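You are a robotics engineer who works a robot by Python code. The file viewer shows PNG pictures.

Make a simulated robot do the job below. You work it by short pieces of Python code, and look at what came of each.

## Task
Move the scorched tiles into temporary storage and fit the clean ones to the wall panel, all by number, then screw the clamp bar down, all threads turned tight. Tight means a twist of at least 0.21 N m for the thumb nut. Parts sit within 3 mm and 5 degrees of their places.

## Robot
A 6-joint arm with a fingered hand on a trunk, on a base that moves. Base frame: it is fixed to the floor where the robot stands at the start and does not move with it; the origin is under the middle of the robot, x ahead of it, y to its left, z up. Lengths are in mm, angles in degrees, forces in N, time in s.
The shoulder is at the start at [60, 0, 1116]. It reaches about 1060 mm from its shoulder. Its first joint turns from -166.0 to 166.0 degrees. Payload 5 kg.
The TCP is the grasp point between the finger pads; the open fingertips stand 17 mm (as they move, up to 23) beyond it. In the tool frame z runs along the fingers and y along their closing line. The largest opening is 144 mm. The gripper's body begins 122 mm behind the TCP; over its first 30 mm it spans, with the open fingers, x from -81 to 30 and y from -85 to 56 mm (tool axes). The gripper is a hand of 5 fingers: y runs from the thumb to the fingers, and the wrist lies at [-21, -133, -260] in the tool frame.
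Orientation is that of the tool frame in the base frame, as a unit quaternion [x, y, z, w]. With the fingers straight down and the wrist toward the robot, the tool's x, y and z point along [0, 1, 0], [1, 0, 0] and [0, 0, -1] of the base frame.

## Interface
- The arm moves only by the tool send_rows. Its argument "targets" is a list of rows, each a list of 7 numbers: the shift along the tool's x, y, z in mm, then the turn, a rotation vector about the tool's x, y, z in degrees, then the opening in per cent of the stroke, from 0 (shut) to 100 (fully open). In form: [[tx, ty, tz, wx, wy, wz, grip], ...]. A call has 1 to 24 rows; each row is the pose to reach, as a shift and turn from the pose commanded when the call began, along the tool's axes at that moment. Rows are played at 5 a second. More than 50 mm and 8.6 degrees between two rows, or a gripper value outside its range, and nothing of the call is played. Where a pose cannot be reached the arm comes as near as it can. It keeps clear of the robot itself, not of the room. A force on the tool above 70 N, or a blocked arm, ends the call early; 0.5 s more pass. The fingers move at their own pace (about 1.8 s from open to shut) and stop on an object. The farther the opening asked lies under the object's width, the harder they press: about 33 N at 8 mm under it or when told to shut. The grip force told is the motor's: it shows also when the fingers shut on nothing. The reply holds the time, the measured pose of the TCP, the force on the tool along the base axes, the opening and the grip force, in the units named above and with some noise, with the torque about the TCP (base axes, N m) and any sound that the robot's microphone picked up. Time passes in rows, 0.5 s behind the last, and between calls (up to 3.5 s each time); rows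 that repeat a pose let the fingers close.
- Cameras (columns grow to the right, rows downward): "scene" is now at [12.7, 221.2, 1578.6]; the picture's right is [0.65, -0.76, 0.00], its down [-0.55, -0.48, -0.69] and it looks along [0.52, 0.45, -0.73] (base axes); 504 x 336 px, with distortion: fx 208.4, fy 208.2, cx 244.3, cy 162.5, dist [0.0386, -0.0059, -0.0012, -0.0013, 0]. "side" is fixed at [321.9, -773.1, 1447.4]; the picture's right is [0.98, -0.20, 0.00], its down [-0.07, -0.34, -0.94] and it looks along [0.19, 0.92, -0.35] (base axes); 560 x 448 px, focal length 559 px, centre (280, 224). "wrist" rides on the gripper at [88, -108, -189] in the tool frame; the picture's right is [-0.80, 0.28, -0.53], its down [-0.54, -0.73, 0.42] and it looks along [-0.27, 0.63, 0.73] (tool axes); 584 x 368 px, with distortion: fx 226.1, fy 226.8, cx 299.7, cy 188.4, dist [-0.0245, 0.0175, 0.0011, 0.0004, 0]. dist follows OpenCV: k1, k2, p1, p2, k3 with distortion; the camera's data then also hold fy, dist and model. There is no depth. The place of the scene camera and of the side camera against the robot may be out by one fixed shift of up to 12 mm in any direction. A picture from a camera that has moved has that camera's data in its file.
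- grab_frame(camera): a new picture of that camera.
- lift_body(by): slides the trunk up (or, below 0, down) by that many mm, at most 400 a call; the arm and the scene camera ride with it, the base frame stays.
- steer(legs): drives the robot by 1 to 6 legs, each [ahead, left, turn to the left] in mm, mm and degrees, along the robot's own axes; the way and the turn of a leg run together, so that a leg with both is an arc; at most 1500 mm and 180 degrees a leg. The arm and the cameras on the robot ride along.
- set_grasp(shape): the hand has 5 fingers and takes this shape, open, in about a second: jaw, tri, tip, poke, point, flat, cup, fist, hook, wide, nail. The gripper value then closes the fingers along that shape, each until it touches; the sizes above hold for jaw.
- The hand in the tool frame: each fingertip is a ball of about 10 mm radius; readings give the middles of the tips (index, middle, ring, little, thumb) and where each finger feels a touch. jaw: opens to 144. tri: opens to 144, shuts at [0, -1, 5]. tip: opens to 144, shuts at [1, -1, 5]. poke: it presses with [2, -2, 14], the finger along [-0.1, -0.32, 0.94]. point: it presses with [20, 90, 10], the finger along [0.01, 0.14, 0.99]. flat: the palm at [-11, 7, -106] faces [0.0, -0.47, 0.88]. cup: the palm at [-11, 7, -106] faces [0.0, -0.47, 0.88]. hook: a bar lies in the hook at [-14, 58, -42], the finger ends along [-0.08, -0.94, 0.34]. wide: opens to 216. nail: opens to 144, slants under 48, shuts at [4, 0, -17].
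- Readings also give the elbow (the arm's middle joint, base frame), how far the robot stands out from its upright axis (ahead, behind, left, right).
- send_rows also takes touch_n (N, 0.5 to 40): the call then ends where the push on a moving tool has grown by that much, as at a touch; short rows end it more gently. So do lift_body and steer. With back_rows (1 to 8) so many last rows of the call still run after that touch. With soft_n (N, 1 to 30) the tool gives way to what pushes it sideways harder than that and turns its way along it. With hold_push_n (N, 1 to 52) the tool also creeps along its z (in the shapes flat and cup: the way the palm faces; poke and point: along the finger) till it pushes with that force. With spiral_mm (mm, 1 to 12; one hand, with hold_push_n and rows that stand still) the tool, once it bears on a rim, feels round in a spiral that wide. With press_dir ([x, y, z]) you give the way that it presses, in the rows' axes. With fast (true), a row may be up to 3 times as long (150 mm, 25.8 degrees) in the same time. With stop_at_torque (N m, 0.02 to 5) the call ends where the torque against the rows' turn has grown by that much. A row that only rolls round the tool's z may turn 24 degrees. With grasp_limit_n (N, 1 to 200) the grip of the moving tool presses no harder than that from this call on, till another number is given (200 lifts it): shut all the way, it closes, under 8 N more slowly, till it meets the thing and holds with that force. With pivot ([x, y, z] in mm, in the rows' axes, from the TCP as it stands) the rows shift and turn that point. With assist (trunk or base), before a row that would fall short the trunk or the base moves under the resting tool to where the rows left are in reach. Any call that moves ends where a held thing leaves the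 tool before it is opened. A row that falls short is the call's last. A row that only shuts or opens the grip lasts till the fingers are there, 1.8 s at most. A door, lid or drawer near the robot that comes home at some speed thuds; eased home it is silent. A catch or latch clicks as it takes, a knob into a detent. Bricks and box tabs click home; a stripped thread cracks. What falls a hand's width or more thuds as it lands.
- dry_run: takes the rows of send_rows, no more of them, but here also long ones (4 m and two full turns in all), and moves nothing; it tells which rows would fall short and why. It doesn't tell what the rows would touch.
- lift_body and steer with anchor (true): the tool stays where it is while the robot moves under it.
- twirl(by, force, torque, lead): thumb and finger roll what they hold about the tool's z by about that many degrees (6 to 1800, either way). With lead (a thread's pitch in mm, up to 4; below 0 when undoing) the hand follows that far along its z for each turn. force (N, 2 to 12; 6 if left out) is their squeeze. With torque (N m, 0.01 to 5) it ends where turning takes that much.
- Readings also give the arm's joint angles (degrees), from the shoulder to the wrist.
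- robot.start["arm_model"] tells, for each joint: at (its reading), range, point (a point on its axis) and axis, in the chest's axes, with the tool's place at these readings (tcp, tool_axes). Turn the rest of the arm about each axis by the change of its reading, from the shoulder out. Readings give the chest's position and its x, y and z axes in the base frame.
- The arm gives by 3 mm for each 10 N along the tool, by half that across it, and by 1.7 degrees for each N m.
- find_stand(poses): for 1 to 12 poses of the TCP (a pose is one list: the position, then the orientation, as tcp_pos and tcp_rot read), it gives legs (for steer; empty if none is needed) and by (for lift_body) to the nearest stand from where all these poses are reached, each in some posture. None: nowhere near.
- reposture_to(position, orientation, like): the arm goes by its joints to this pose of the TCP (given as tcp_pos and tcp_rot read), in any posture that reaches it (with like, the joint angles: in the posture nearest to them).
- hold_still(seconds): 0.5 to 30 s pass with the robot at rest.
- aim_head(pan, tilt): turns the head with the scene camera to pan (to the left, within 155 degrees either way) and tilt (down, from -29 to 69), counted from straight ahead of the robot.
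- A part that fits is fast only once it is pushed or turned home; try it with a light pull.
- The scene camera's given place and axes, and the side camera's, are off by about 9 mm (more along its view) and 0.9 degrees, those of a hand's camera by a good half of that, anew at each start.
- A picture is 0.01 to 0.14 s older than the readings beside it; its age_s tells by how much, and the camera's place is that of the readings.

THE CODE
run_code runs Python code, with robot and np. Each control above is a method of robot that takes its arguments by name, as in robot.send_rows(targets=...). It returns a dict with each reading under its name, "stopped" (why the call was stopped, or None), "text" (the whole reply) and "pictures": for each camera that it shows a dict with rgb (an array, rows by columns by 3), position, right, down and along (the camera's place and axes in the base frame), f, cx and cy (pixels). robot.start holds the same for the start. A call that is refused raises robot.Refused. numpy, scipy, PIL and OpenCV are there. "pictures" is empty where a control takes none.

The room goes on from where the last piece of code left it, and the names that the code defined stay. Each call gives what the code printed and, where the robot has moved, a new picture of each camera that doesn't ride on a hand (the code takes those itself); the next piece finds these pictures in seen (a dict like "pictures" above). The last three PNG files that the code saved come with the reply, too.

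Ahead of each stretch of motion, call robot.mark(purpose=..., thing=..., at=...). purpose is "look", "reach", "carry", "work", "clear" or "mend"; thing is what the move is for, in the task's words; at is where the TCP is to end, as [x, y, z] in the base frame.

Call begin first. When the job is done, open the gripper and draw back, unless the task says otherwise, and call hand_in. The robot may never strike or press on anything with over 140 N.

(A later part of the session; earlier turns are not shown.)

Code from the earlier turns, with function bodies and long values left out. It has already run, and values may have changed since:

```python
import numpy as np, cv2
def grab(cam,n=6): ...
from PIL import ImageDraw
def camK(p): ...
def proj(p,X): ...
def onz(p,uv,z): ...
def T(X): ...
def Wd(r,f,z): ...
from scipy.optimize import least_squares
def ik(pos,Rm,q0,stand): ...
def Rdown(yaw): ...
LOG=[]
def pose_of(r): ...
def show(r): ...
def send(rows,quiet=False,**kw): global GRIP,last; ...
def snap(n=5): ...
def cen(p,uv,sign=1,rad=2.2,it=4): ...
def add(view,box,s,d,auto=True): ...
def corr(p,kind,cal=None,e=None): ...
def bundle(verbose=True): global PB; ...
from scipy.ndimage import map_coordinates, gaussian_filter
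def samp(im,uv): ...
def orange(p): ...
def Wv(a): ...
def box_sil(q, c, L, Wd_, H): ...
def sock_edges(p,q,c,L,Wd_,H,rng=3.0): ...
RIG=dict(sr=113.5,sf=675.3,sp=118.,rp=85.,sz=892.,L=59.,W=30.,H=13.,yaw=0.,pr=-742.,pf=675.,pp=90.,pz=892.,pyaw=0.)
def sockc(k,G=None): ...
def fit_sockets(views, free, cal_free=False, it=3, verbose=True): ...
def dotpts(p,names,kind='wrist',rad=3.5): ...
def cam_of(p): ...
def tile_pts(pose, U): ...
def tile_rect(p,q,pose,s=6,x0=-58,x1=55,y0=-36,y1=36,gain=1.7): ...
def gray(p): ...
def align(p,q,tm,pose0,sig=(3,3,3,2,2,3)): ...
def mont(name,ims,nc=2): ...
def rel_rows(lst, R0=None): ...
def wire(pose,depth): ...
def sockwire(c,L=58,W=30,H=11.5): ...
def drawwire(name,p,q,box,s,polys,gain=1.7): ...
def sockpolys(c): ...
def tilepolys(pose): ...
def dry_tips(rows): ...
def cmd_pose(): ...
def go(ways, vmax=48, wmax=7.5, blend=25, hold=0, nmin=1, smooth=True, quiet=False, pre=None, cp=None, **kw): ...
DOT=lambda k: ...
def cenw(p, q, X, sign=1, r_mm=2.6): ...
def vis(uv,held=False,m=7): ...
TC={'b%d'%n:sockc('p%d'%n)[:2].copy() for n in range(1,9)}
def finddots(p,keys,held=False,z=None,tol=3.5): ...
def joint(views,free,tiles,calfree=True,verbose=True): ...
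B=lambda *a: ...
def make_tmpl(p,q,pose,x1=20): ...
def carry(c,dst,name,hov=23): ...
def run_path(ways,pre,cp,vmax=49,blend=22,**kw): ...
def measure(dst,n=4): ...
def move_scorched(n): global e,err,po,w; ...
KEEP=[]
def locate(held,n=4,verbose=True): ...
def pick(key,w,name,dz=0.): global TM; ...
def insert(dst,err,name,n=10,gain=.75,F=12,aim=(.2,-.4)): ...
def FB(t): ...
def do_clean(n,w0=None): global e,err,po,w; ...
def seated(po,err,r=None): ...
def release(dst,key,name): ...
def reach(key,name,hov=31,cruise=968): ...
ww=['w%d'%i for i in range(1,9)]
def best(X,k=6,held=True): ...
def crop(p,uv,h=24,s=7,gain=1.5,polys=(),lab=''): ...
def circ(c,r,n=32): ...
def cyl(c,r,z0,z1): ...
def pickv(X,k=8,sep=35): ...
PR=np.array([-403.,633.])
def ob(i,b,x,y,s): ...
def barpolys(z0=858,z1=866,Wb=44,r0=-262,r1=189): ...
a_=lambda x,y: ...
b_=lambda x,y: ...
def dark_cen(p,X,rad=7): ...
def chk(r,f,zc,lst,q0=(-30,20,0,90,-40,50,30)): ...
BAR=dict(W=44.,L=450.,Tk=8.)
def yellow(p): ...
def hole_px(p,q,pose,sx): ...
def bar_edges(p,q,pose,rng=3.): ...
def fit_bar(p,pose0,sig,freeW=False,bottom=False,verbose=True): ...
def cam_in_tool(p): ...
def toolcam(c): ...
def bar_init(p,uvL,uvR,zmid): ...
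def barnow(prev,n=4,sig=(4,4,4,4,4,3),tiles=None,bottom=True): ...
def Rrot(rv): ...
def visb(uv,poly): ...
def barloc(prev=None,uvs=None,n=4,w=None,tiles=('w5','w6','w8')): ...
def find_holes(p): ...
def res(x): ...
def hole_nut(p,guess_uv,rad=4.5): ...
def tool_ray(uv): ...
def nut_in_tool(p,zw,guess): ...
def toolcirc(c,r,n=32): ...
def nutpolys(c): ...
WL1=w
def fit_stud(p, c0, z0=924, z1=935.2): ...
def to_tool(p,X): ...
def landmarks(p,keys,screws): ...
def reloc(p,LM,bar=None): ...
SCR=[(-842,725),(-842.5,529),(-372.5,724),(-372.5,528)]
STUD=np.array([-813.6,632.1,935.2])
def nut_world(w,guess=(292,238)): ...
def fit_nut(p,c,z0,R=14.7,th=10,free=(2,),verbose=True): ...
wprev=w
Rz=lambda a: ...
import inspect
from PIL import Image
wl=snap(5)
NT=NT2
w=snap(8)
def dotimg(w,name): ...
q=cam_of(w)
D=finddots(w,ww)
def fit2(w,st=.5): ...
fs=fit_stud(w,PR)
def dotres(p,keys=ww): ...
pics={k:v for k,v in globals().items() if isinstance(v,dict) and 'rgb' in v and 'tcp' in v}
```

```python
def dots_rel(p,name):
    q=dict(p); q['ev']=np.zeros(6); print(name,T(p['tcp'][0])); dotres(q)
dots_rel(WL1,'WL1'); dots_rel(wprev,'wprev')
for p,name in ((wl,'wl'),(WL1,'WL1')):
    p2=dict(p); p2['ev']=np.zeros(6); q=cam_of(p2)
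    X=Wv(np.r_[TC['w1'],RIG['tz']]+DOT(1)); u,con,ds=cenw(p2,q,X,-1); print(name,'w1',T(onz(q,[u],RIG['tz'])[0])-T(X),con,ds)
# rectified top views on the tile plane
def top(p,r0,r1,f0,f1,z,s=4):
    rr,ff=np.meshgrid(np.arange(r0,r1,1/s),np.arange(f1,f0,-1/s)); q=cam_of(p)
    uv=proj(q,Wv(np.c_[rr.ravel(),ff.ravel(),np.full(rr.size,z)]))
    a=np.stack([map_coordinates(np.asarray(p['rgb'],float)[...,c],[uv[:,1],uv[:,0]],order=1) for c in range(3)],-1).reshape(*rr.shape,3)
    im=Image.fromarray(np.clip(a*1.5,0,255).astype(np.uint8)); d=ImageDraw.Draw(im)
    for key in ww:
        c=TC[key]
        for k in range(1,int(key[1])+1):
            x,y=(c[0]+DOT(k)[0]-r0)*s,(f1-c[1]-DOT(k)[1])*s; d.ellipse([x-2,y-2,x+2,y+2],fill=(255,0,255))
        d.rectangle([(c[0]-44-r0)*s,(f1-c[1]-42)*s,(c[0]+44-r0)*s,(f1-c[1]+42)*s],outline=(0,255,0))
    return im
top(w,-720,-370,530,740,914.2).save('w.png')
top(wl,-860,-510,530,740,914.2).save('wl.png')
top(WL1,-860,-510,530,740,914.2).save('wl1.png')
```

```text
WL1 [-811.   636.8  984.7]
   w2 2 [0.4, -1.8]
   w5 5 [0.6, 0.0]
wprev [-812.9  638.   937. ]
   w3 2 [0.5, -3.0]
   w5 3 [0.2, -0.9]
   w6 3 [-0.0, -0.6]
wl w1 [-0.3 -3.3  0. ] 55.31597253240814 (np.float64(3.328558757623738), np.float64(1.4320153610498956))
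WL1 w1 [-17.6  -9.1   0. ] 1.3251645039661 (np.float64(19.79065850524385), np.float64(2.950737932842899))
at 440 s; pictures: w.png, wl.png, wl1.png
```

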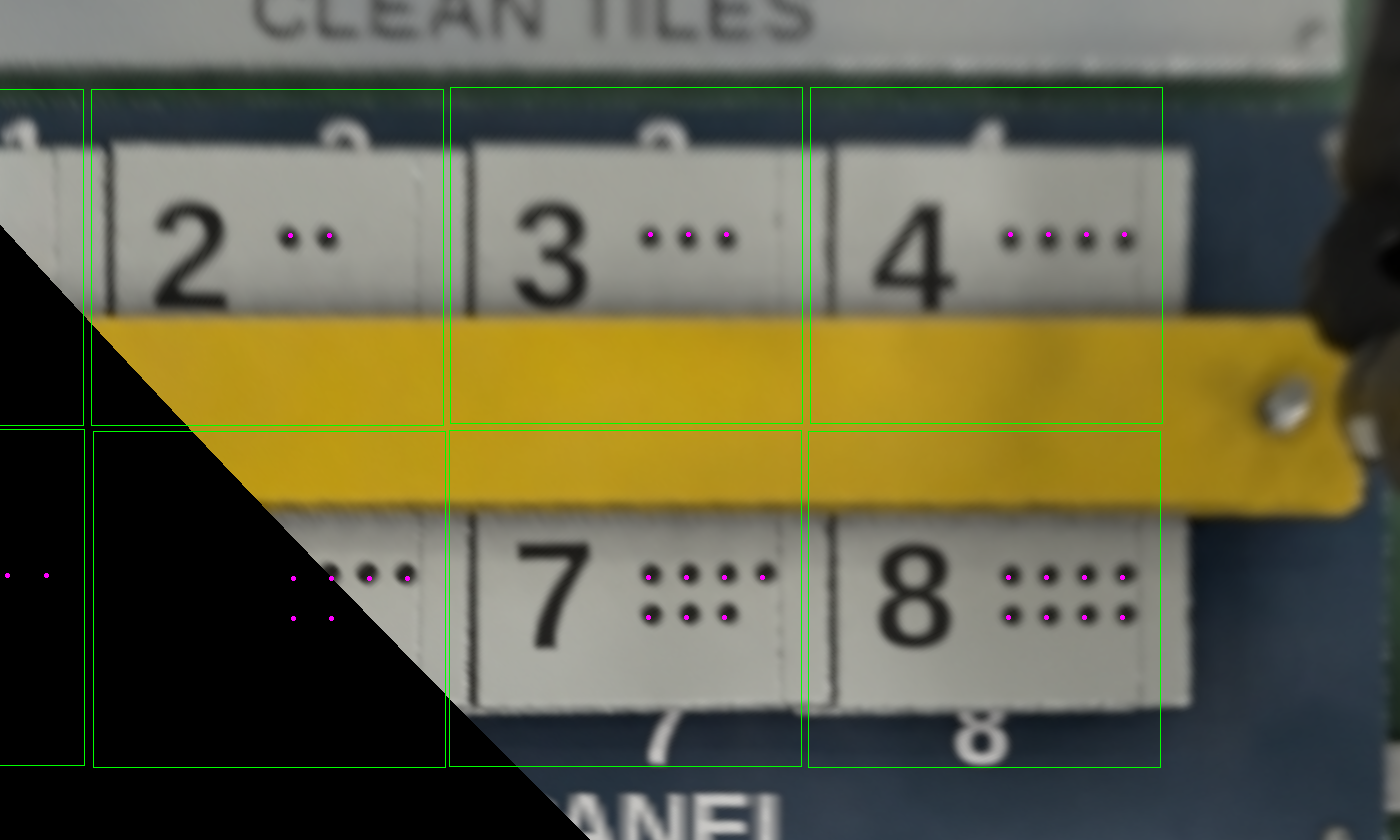

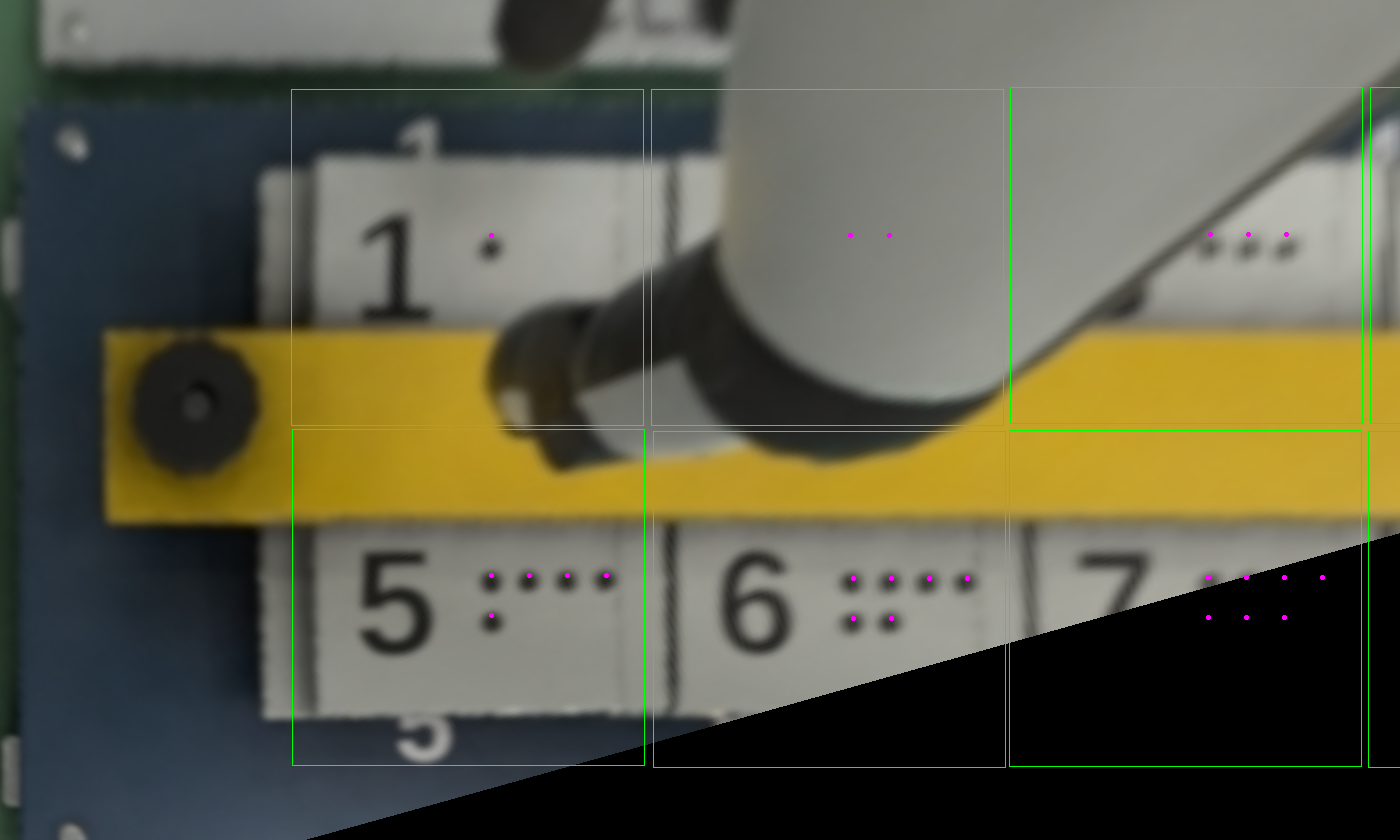

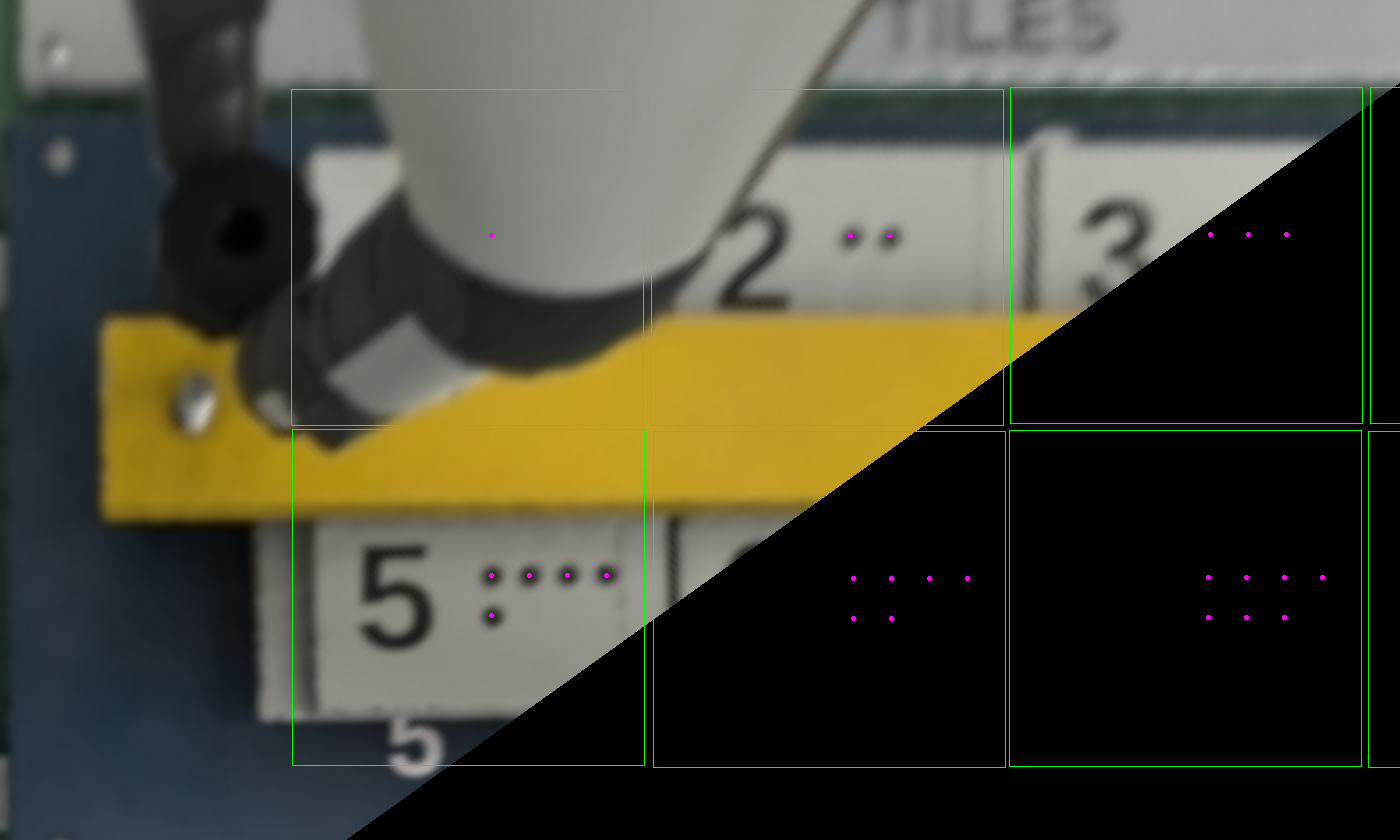

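```python
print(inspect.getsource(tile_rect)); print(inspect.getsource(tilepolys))
print(type(KEEP), list(KEEP.keys())[:50] if isinstance(KEEP,dict) else len(KEEP))
for k,v in (KEEP.items() if isinstance(KEEP,dict) else enumerate(KEEP)):
    p=v if 'rgb' in v else v.get('p')
    if p is not None: print(k,T(p['tcp'][0]))
print(BAR)
```

```text
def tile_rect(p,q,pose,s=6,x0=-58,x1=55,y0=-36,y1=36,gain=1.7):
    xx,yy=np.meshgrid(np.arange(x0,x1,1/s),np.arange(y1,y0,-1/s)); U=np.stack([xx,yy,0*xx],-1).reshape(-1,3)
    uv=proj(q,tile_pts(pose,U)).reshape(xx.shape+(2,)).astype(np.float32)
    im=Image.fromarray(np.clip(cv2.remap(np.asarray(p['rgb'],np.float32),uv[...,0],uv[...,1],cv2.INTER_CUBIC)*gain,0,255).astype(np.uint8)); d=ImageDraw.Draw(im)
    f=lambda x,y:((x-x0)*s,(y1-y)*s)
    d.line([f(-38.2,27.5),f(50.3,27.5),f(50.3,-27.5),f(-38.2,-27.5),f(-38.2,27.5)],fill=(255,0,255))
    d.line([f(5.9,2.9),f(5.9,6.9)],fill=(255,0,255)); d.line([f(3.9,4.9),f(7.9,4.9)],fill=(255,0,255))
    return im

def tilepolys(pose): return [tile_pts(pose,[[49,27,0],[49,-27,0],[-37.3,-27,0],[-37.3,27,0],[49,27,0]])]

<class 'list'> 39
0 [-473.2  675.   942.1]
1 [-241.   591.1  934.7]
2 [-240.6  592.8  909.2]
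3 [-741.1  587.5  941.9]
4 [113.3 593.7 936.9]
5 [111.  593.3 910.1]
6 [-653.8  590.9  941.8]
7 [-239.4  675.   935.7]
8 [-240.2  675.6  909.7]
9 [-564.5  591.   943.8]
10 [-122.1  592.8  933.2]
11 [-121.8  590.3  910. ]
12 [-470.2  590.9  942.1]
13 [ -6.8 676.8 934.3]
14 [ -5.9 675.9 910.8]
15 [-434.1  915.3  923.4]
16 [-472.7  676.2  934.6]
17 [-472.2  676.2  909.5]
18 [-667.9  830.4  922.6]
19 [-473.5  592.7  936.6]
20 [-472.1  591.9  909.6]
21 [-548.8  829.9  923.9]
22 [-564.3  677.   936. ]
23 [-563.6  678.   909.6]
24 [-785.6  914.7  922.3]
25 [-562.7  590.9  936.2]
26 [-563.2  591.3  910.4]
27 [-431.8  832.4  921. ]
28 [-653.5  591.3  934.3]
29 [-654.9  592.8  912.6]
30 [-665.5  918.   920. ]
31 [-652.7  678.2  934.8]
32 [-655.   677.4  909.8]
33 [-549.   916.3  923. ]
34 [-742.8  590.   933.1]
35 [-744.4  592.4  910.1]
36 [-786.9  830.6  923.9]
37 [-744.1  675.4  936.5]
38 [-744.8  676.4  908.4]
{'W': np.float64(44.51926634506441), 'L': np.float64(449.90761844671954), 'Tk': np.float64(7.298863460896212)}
at 440 s; pictures: none, as the robot has not moved
```

```python
def edge_dist(p,key):
    q=cam_of(p); D=[d for d in finddots(p,[key],tol=4.2) if d[1]<=4]
    if not D: return None
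    fd=np.mean([T(onz(q,[u],RIG['tz'])[0])[1] for _,_,u in D])
    g=np.asarray(p['rgb'],float).mean(2); c=TC[key]; sg=1 if int(key[1])<=4 else -1
    rs=np.r_[np.arange(-30,-12,1.),np.arange(30,44,1.)]+c[0]; fs_=fd-5.4+sg*np.arange(22,34,.1); out=[]
    for r_ in rs:
        uv=proj(q,Wv(np.c_[np.full(len(fs_),r_),fs_,np.full(len(fs_),RIG['tz'])]))
        if not (vis(uv[0]) and vis(uv[-1])): continue
        pr=samp(g,uv); hi=pr[:15].mean(); lo=pr[-15:].mean()
        if hi<80 or lo>60: continue
        j=np.argmax(pr<(hi+lo)/2); out.append(fs_[j])
    if len(out)<6: return None
    cam=T(q['position']); k=(np.median(out)-cam[1])/(cam[2]-914)
    return round(float(np.median(out)-fd),2),len(out),round(float(k),2),round(float(np.linalg.norm(cam-[c[0],c[1],914])))
allp=[('K%d'%i,(v if 'rgb' in v else v['p'])) for i,v in enumerate(KEEP) if i>=19 and i not in (21,24,27,30,33,36)]+[('WL1',WL1),('wprev',wprev),('wl',wl),('w',w)]
for n,p in allp:
    o={k:edge_dist(p,k) for k in ww[:4]}; o={k:v for k,v in o.items() if v}
    if o: print(n,o)
```

```text
K31 {'w4': (22.35, 14, 0.63, 347)}
K32 {'w4': (22.2, 14, 0.72, 333)}
K37 {'w3': (22.5, 9, 0.63, 348), 'w4': (22.3, 29, 0.63, 420)}
K38 {'w3': (23.55, 14, 0.73, 333), 'w4': (22.2, 28, 0.72, 408)}
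WL1 {'w2': (22.9, 14, 0.75, 365)}
wprev {'w3': (23.5, 27, 0.84, 412)}
w {'w2': (23.4, 32, 0.67, 339), 'w3': (23.35, 32, 0.67, 304), 'w4': (23.5, 32, 0.67, 294)}
at 440 s; pictures: none, as the robot has not moved
```

```python
ims=[]
for i in (19,22,25,28,31,34,37):
    p=KEEP[i] if 'rgb' in KEEP[i] else KEEP[i]['p']
    ims.append(top(p,-800,-400,540,730,914.2,s=2))
M=Image.new('RGB',(1600,380*4))
for j,im in enumerate(ims): M.paste(im,((j%2)*800,(j//2)*380))
M.paste(top(w,-800,-400,540,730,914.2,s=2),(800,1140))
M.save('w.png')
```

```text
at 440 s; pictures: w.png
```

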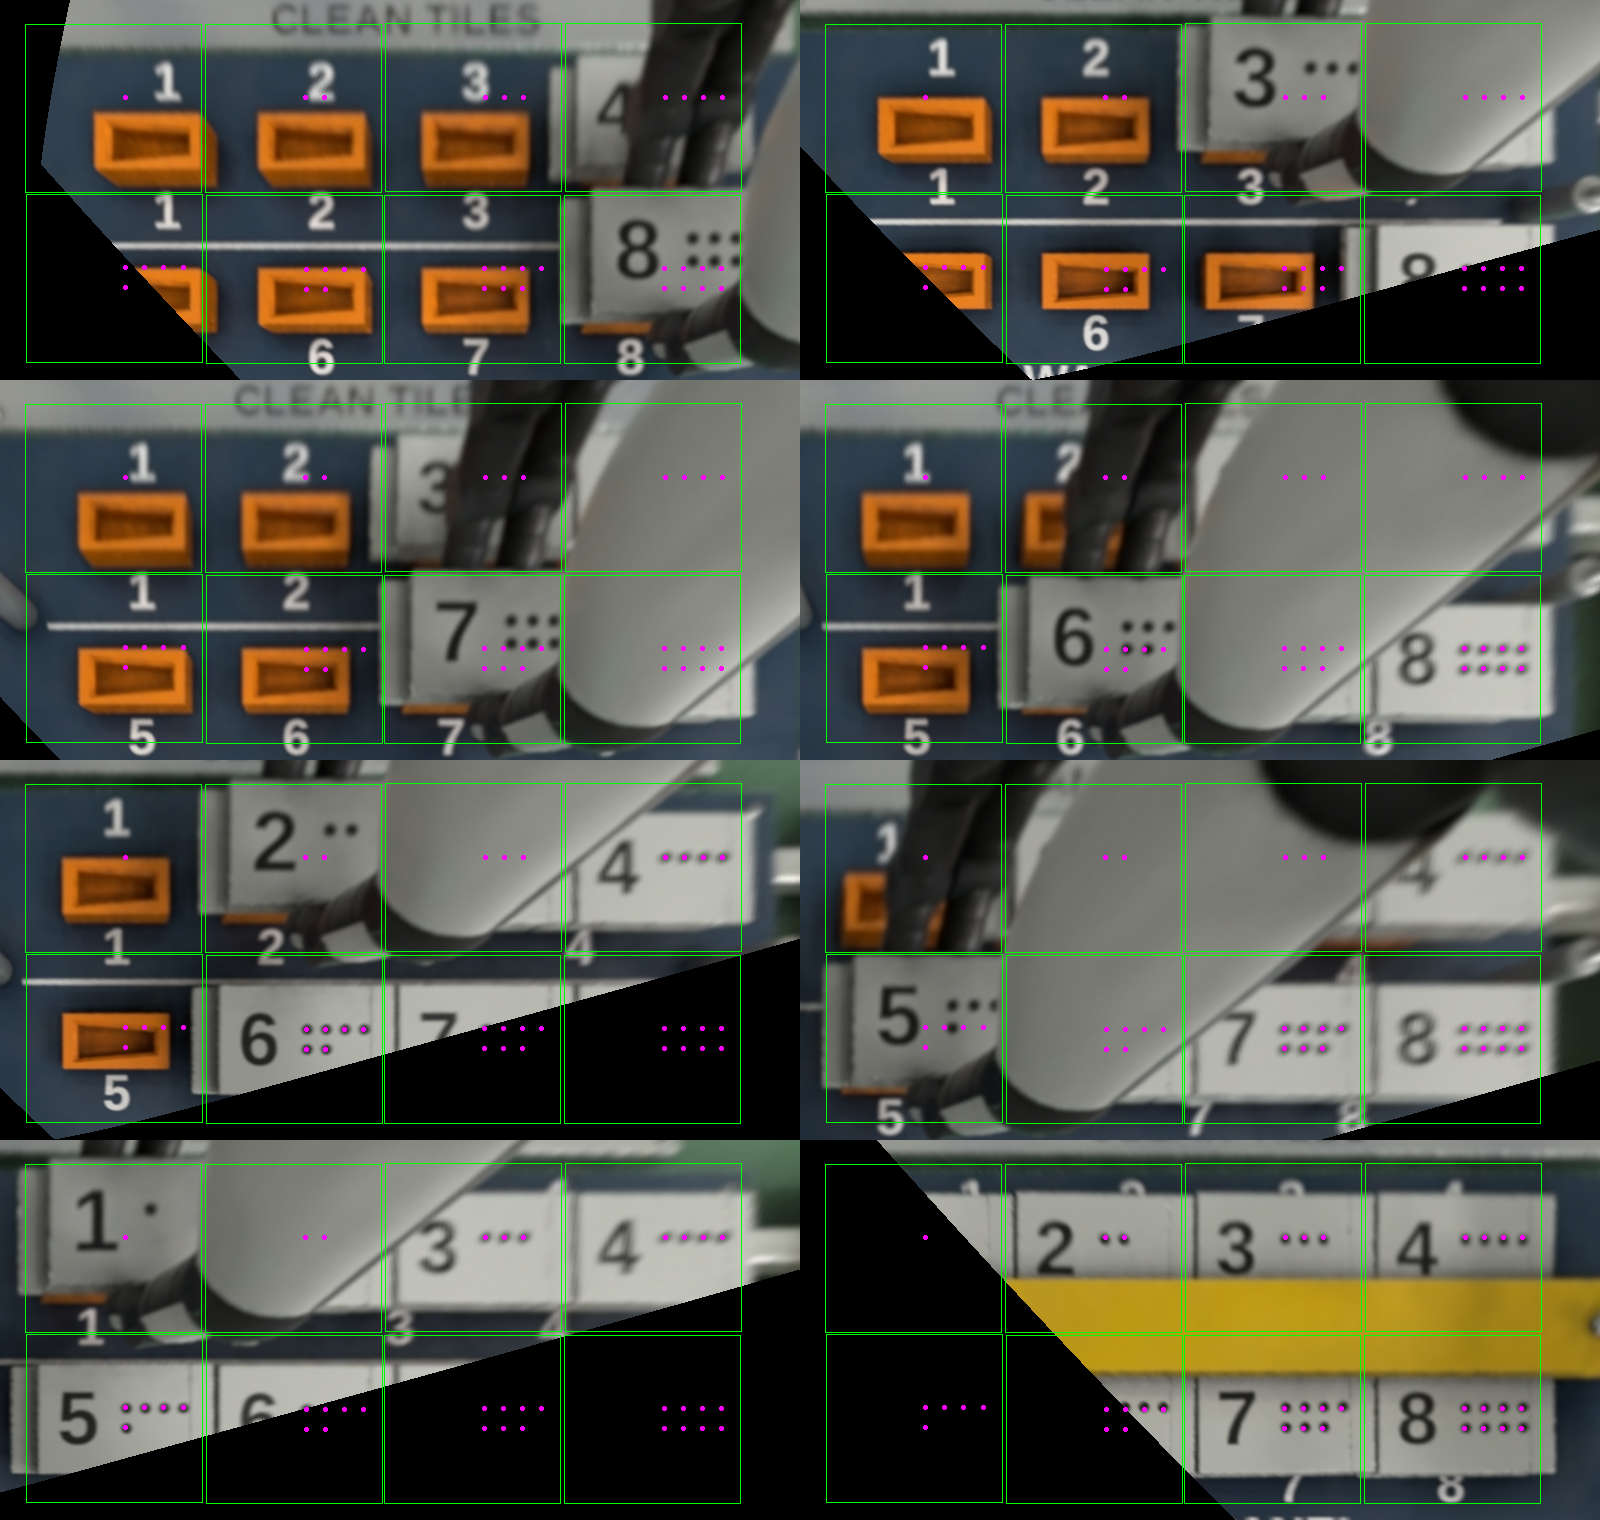

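```python
KP=lambda i:(KEEP[i] if 'rgb' in KEEP[i] else KEEP[i]['p'])
def face(p,pose,xx,yy):
    q=cam_of(p); uv=proj(q,tile_pts(pose,np.c_[xx.ravel(),yy.ravel(),0*xx.ravel()]))
    g=np.asarray(p['rgb'],float).mean(2); return map_coordinates(g,[uv[:,1],uv[:,0]],order=3,mode='nearest').reshape(xx.shape)
def tilt_fit(key,pre,post,x0=-36,x1=48,y0=None,y1=None,free=(0,1,3,4,5)):
    back=int(key[1])<=4
    y0,y1=((-11,31) if back else (-30,16)) if y0 is None else (y0,y1)
    xx,yy=np.meshgrid(np.arange(x0,x1,.5),np.arange(y0,y1,.5))
    p0=np.r_[TC[key],RIG['tz'],0,0,0]; A_=face(pre,p0,xx,yy)
    def parts(x):
        po=p0.copy(); po[list(free)]+=x[:len(free)]; B_=gaussian_filter(face(post,po,xx,yy),(abs(x[-1]),abs(x[-2]))); Aa=gaussian_filter(A_,1.)
        u,v=xx/50,yy/30; Mx=np.c_[B_.ravel(),(B_*u).ravel(),(B_*v).ravel(),(B_*v*v).ravel(),(B_*u*u).ravel(),np.ones(B_.size)]
        co=np.linalg.lstsq(Mx,Aa.ravel(),rcond=None)[0]; return Aa,(Mx@co).reshape(xx.shape)
    def res(x):
        a,b=parts(x); return np.r_[(a-b)[3:-3,3:-3].ravel()/20,x[3]/1.0 if 4 in free else 0]
    s=least_squares(res,np.r_[np.zeros(len(free)),2,2],loss='soft_l1',f_scale=.3,diff_step=None,x_scale=1)
    print(key,dict(zip(['r','f','z','rx','ry','rz'],[round(float(s.x[free.index(i)]),2) if i in free else 0 for i in range(6)])),s.x[-2:].round(1),'rms',round(float(np.sqrt(np.mean(s.fun**2))*20),1))
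    a,b=parts(s.x); return np.r_[a[::-1],b[::-1],(128+3*(a-b))[::-1]]
out=[]
out.append(tilt_fit('w4',KP(31),w,x0=-30,free=(0,1,3,5)))
out.append(tilt_fit('w4',KP(37),w,x0=-30,free=(0,1,3,5)))
out.append(tilt_fit('w3',KP(37),w,x0=-26,x1=40,free=(0,1,3,5)))
out.append(tilt_fit('w8',KP(28),w,x0=-30,free=(0,1,3,5)))
out.append(tilt_fit('w7',KP(34),w,x0=-30,free=(0,1,3,5)))
out.append(tilt_fit('w5',KP(37),wl,x0=-40,x1=40,y0=-14,y1=16,free=(0,1,3,5)))
print('controls (both before the bar)')
out.append(tilt_fit('w4',KP(31),KP(37),x0=-30,free=(0,1,3,5)))
out.append(tilt_fit('w8',KP(28),KP(34),x0=-30,free=(0,1,3,5)))
M=Image.new('L',(1500,300)); x=0
for o in out:
    M.paste(Image.fromarray(np.clip(o,0,255).astype(np.uint8)),(x,0)); x+=o.shape[1]+5
M.save('w.png')
```

```text
w4 {'r': -0.58, 'f': -0.97, 'z': 0, 'rx': 0.03, 'ry': 0, 'rz': 0.15} [2.3 0.9] rms 8.2
w4 {'r': -0.55, 'f': -0.95, 'z': 0, 'rx': 1.77, 'ry': 0, 'rz': -0.89} [3.5 1. ] rms 5.6
w3 {'r': -0.66, 'f': -0.73, 'z': 0, 'rx': -0.51, 'ry': 0, 'rz': -0.07} [2.8 1.7] rms 8.7
w8 {'r': 0.45, 'f': 0.59, 'z': 0, 'rx': -5.83, 'ry': 0, 'rz': 1.06} [3.1 2.1] rms 4.8
w7 {'r': 0.27, 'f': 0.77, 'z': 0, 'rx': -3.76, 'ry': 0, 'rz': 0.72} [2.8 2.5] rms 4.2
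w5 {'r': -0.18, 'f': -1.52, 'z': 0, 'rx': -2.71, 'ry': 0, 'rz': 0.73} [0.6 0.6] rms 2.4
controls (both before the bar)
w4 {'r': 0.0, 'f': -0.11, 'z': 0, 'rx': -0.7, 'ry': 0, 'rz': 0.6} [-0.   0.9] rms 7.3
w8 {'r': 0.08, 'f': 0.04, 'z': 0, 'rx': 0.45, 'ry': 0, 'rz': 0.07} [0.1 1.2] rms 4.6
at 440 s; pictures: w.png
```

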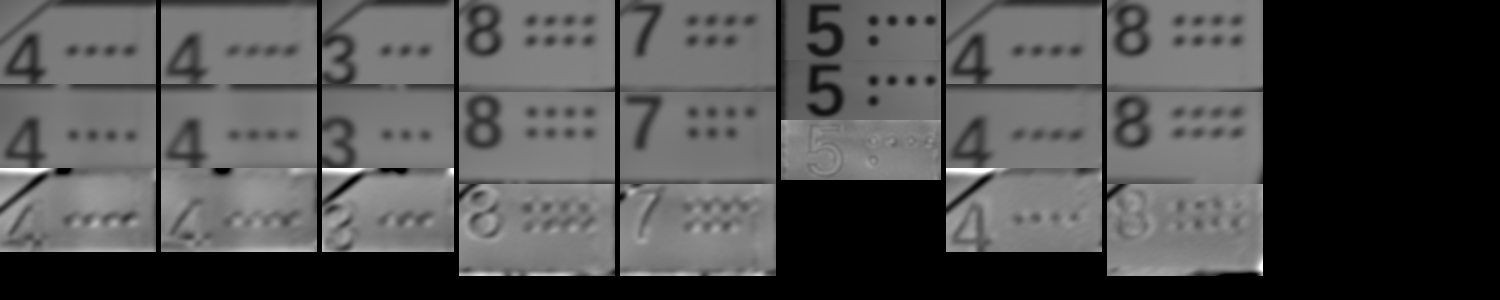

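```python
for i in (28,31,32,34,35,37,38): dots_rel(KP(i),'K%d'%i)
def prof(p,key,xa,xb,ya,yb,pose=None):
    xx,yy=np.meshgrid(np.arange(xa,xb,.25),np.arange(ya,yb,.1)); p0=np.r_[TC[key],RIG['tz'],0,0,0]
    return yy[:,0],face(p,p0,xx,yy)
import matplotlib; matplotlib.use('Agg'); import matplotlib.pyplot as plt
fig,ax=plt.subplots(2,1,figsize=(13,10))
for key in ('w2','w3','w4','w7','w8'):
    y,a=prof(w,key,-27,-9,-32,32); ax[0].plot(y,a.min(1),label=key)
    y,a=prof(w,key,4,8,-32,32); ax[1].plot(y,a.mean(1),label=key)
for a_x in ax: a_x.grid(); a_x.legend(); a_x.set_xticks(range(-32,33,2))
fig.savefig('w.png')
```

```text
K28 [-653.5  591.3  934.3]
   w8 8 [-0.8, -1.9]
K31 [-652.7  678.2  934.8]
   w4 4 [-0.5, -1.4]
   w6 6 [-0.3, -1.0]
K32 [-655.   677.4  909.8]
   w4 4 [-0.9, -0.5]
   w6 6 [0.2, -0.1]
K34 [-742.8  590.   933.1]
   w7 7 [-0.8, -1.6]
   w8 3 [-1.3, -1.6]
K35 [-744.4  592.4  910.1]
   w7 7 [-1.2, -0.6]
   w8 5 [-1.3, -0.5]
K37 [-744.1  675.4  936.5]
   w3 3 [0.7, -1.6]
   w4 1 [0.9, -1.5]
   w5 5 [0.5, -1.8]
K38 [-744.8  676.4  908.4]
   w3 3 [0.4, -1.4]
   w4 2 [0.4, -1.4]
   w5 5 [0.3, -1.4]
Traceback (most recent call last):
  File "code109", line 5, in <module>
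    import matplotlib; matplotlib.use('Agg'); import matplotlib.pyplot as plt
    ^^^^^^^^^^^^^^^^^
ModuleNotFoundError: No module named 'matplotlib'
at 440 s; pictures: none, as the robot has not moved
```

```python
def cross(y,a,lo,hi):
    m=(y>=lo)&(y<=hi); yy,aa=y[m],a[m]; g=np.abs(np.gradient(gaussian_filter(aa,2))); g=np.clip(g-.4*g.max(),0,None); return round(float((g*yy).sum()/g.sum()),2)
for nm,p,keys in (('w',w,('w3','w8')),('K28',KP(28),('w8',)),('K37',KP(37),('w3',))):
  for key in keys:
    y,a=prof(p,key,-20,-15,-32,32); a=a.mean(1)
    # centres of the three horizontal strokes
    out=[]
    for lo,hi in ((-15,-7),(-3,4),(8,16)):
        m=(y>=lo)&(y<=hi); wt=np.clip(a[m].min()+.5*(a[m].max()-a[m].min())-a[m],0,None); out.append(round(float((wt*y[m]).sum()/wt.sum()),2))
    print(nm,key,out,round(out[2]-out[0],2))
```

```text
w w3 [-11.39, 0.25, 11.22] 22.61
w w8 [-10.28, 1.63, 12.28] 22.56
K28 w8 [-10.49, 1.32, 11.81] 22.3
K37 w3 [-10.31, 1.09, 11.66] 21.97
at 440 s; pictures: none, as the robot has not moved
```

```python
STUDL=STUD.copy(); STUD=np.array([fs[0],fs[1],935.2]); LM=landmarks(w,ww,SCR); WR1=w
st=to_tool(w,STUD); d=0.75*(st[:2]-NT[:2]); dz=st[2]-(NT[2]+16)-4.5; print(st,d,dz,len(LM))
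r=send([[d[0]*k,d[1]*k,dz*f,0,0,0,0] for k,f in ((.6,.3),(1,.65),(1,.9),(1,1))])
w=snap(8); reloc(w,LM)
st=to_tool(w,STUD); uvh=hole_nut(w,(293.8,238.2)); c_,v=tool_ray(uvh); NT=c_+v*(2.3-c_[2])/v[2]; print(st,NT,uvh)
q=cam_of(w)
drawwire('w.png',w,q,(240,195,340,285),10,[circ(STUD,4),circ([STUD[0],STUD[1],924],4.5)],1.6)
```

```text
[ 0.9 -2.1 55.8] [ 0.9 -0.5] 33.029777841018756 26
t 441.6 T [-403.   637.1  952.3] rot [-0.06, 0.1, 0.04] F [ 0.3  0.2 -0.1] M [-0.01, -0.03, -0.01] w 21.9 gf 9.9 stop None
    ['touch: [[0.2, 13.5, 5.0], -, -, -, [1.4, -14.9, 3.9]]', "joints allow a turn about the tool's z of: [180.0, -30.0]"]
reloc [-0.9 -1.5  0.2] [0.05, -0.0, -0.1] 25 0 rms 0.3
[-0.6 -2.2 21.3] [-0.2 -1.4  2.3] [293.7 238.1]
at 442 s; pictures: scene, side, w.png
```

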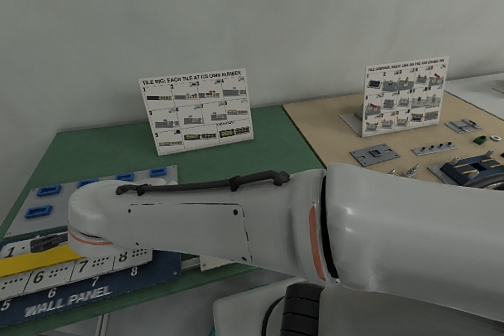

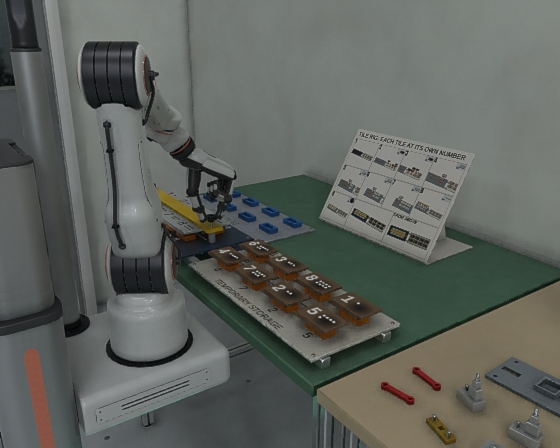

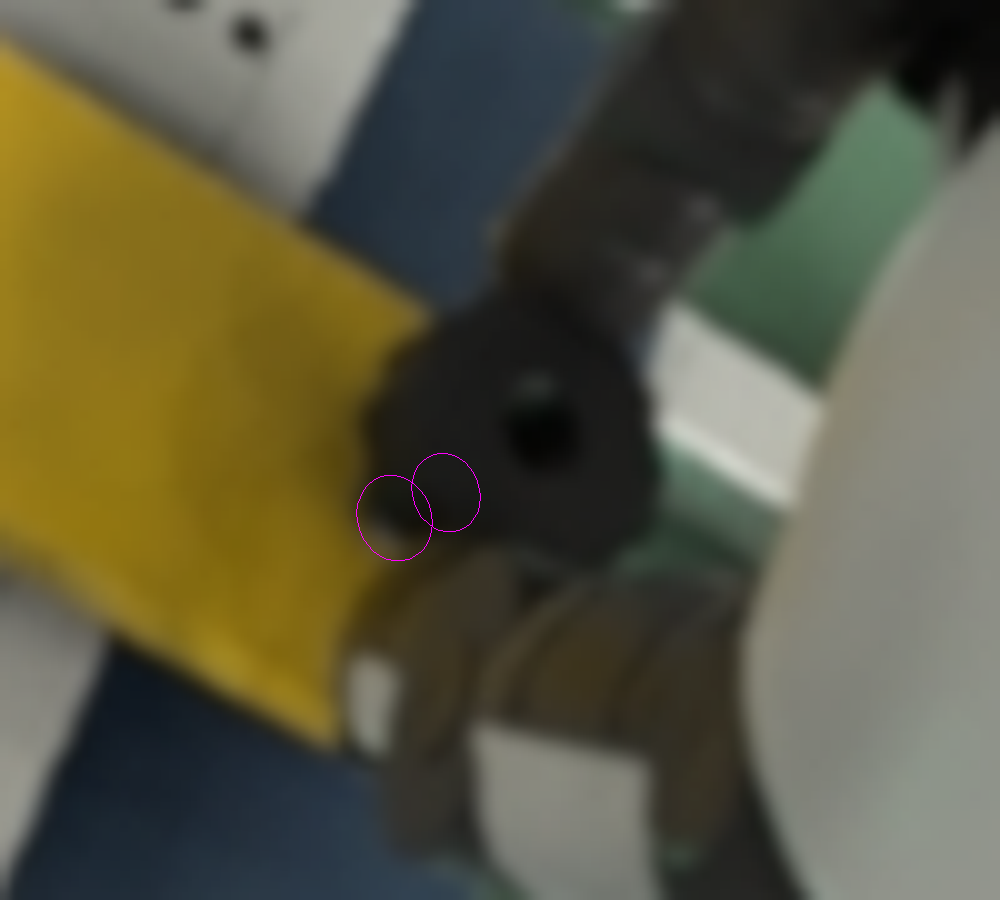

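```python
d=0.6*(st[:2]-NT[:2])
r=send([[d[0],d[1],0,0,0,0,0]]*10,hold_push_n=3)
w=snap(8); reloc(w,LM)
st=to_tool(w,STUD); uvh=hole_nut(w,(293.8,238.2)); print(st,uvh,nut_world(w,uvh))
q=cam_of(w)
drawwire('w.png',w,q,(240,195,340,285),10,[circ(STUD,4),circ([STUD[0],STUD[1],924],4.5)],1.8)
for x in LOG[-8:]: print(x['clock'],T(x['tcp_pos']),x['stopped'])
```

```text
t 443.7 T [-402.5  635.1  942.1] rot [0.03, 0.16, 0.04] F [ 2.1 -1.7  3.7] M [-0.01, 0.01, -0.06] w 22.6 gf 9.9 stop None
    ['mean force: [-0.24, -0.13, 0.17]', 'touch: [[0.1, 13.1, 5.7], -, -, -, [1.1, -16.5, 3.8]]', "joints allow a turn about the tool's z of: [180.0, -30.0]"]
reloc [-0.7 -0.3  0.4] [0.05, -0.04, -0.08] 25 0 rms 0.3
[-0.5 -1.7 11.7] [294.1 238.5] (array([-403.3,  632.4,  945. ]), array([294.1, 238.5]))
424.2 [-753.4  654.8  992.2] None
430.4 [  99.4 1183.2  898.6] None
432.6 [  99.9 1186.   867.4] stopped in row 6: the force on the tool changed by as much as was asked; the commanded pose now lies on the row's line, as far along as the tool got
434.3 [ 100.3 1186.3  867.8] None
435.7 [  98.2 1161.2  909.1] None
439.7 [-401.3  636.5  986.4] None
441.6 [-403.   637.1  952.3] None
443.7 [-402.5  635.1  942.1] None
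at 444 s; pictures: scene, side, w.png
```

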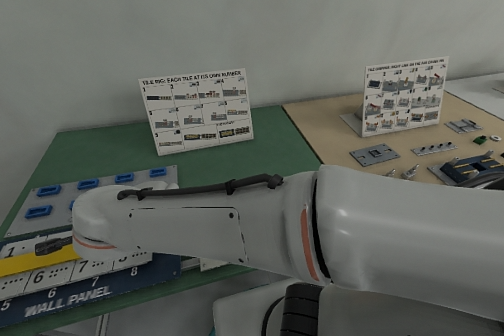

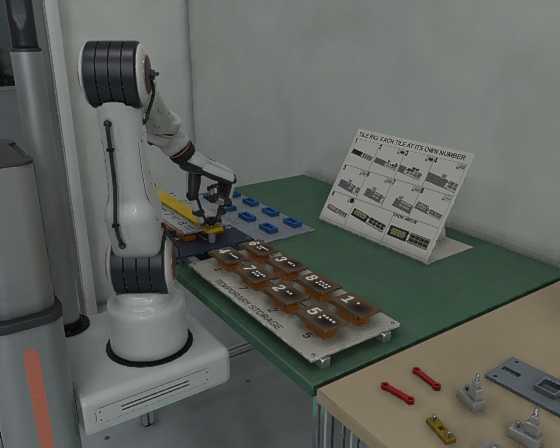

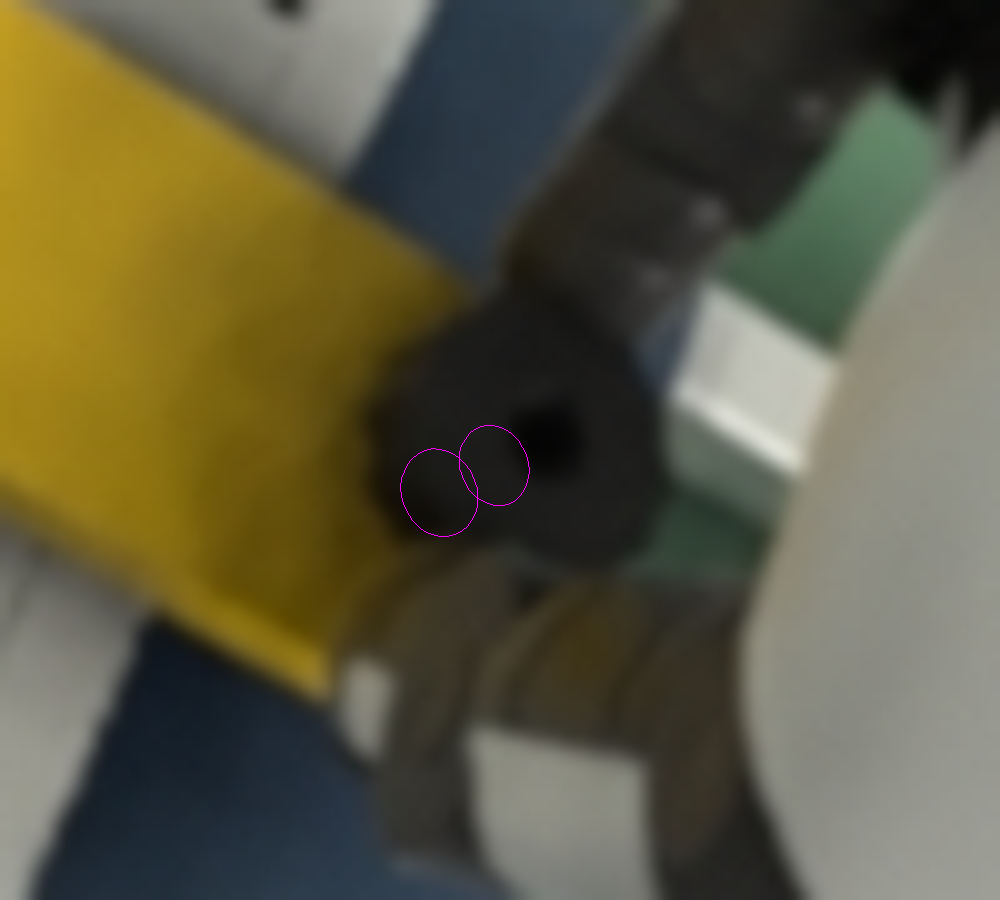

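```python
robot.mark(purpose='work',thing='right thumb nut',at=[float(x) for x in Wd(-402.5,635.1,937.5)])
r=robot.twirl(by=1250,force=8,torque=0.3,lead=1.25); last=r; GRIP=r['grip_width']/1.44; LOG.append(r); show(r); print(r['text'])
w=snap(8); reloc(w,LM)
st=to_tool(w,STUD); uvh=hole_nut(w,(293.8,238.2)); print(st,uvh,nut_world(w,uvh))
try: fit_nut(w,STUD,941,free=(2,3))
except Exception as e: print(e)
q=cam_of(w)
drawwire('w.png',w,q,(240,195,340,285),10,[circ(STUD,4),circ([STUD[0],STUD[1],940],14.7)],1.8)
```

```text
t 524.0 T [-385.3  647.1  936.3] rot [1.76, -0.25, -137.86] F [-0.3  0.7 -0.3] M [0.02, 0.0, 0.0] w 0.0 gf 19.6 stop the grip shut on nothing
    ['mean force: [4.54, -2.0, 0.9]', 'fingers rolled: 1238.0', 'strokes: 29', 'stopped: the grip shut on nothing']
clock: 524.0
tcp_pos: [447.2, 605.9, 936.3]
tcp_rot: [0.976, -0.217, 0.009, 0.008]
contact_force: [0.5, 0.5, -0.3]
mean force: [4.54, -2.0, 0.9]
torque: [0.01, -0.02, 0.0]
grip_width: 0.0
grip_force: 19.6
shape: tip
fingertips: [[6.0, 4.5, 6.9], [-12.6, -5.5, -79.5], [-35.1, -8.0, -91.4], [-51.0, -8.8, -98.1], [3.1, -9.9, 4.1]]
joint angles: [-44.9, 20.3, 0.0, 92.7, -47.5, 131.9, 134.8]
elbow: [326.7, 376.6, 1321.3]
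trunk travel left (down, up): [-412.0, 178.0]
robot x, y, heading: [213.3, 203.8, 22.7]
stands out: [537.0, 319.0, 452.0, 319.0]
chest position: [213.8, 207.1, 1002.3]
chest axes: [[0.9227, 0.3856, -0.0006], [-0.3856, 0.9227, -0.0014], [0.0, 0.0016, 1.0]]
head pan, tilt: [-15.0, 46.1]
fingers rolled: 1238.0
strokes: 29
stopped: the grip shut on nothing
reloc [-0.6 -1.8  0.7] [-0.07, 0.01, 0.25] 5 0 rms 0.7
[-23.4  -1.2   6.5] [287.  247.2] (array([-390.4,  633.2,  899.1]), array([287. , 247.3]))
numpy/_core/fromnumeric.py:3860: RuntimeWarning: Mean of empty slice.
  return _methods._mean(a, axis=axis, dtype=dtype,
numpy/_core/_methods.py:144: RuntimeWarning: invalid value encountered in scalar divide
  ret = ret.dtype.type(ret / rcount)
nut [-403.34, 632.43, 941.0, 14.7, 10.0] 0 rms nan
at 524 s; pictures: scene, side, w.png
```

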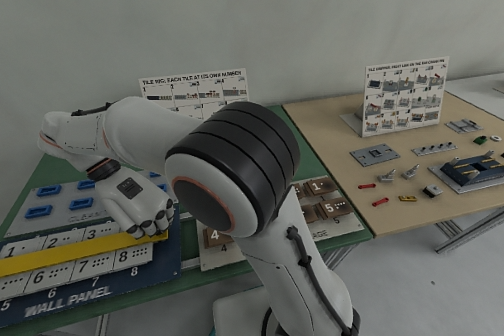

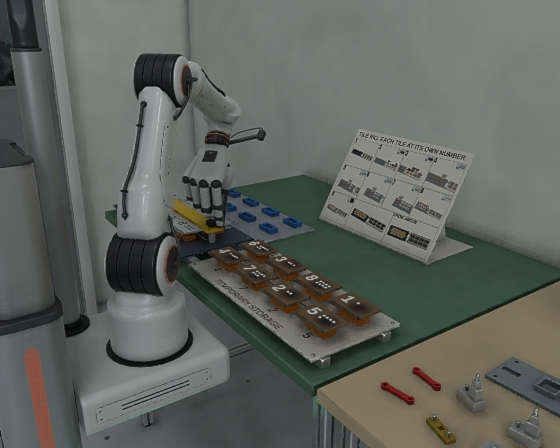

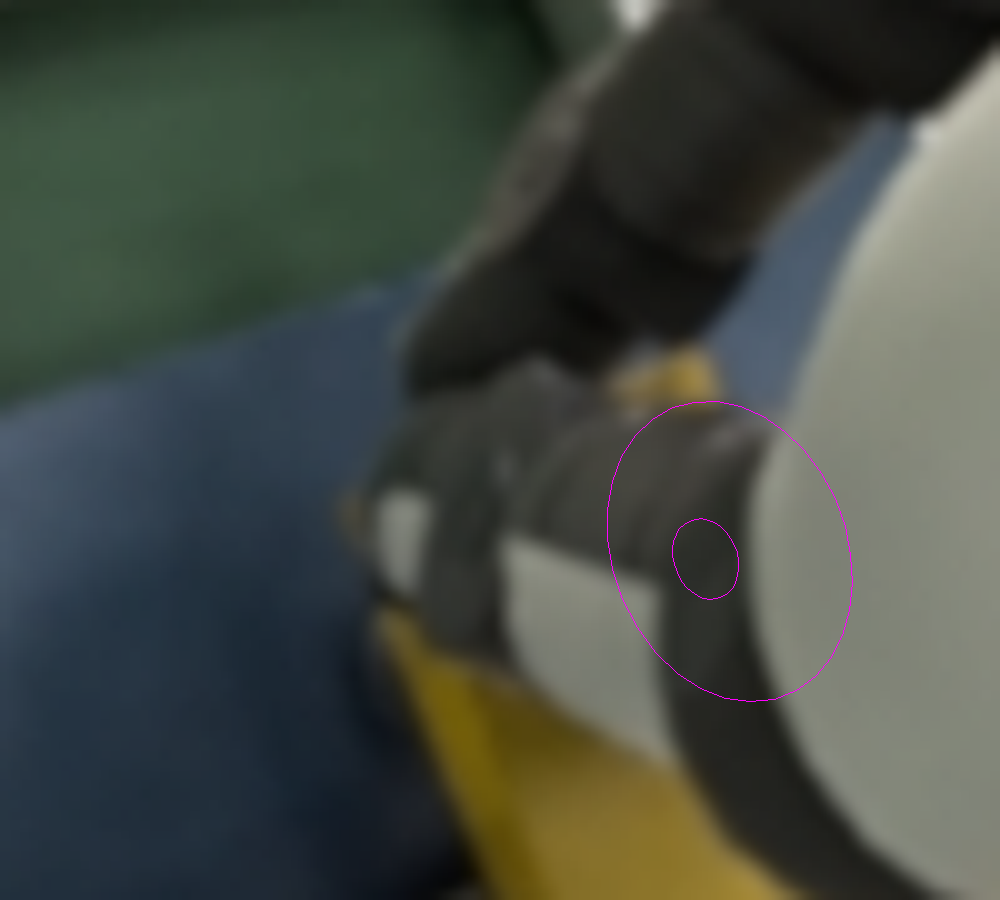

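```python
s=grab('side',8); sc=grab('scene',8)
Image.fromarray(np.clip(s['rgb']*1.5,0,255).astype(np.uint8)).crop((165,170,265,260)).resize((1200,1080),Image.LANCZOS).save('s.png')
Image.fromarray(np.clip(sc['rgb']*1.4,0,255).astype(np.uint8)).crop((0,170,220,320)).resize((1320,900),Image.LANCZOS).save('sc.png')
Image.fromarray(np.clip(w['rgb']*1.3,0,255).astype(np.uint8)).resize((1168,736),Image.LANCZOS).save('w.png')
```

```text
at 524 s; pictures: s.png, sc.png, w.png
```

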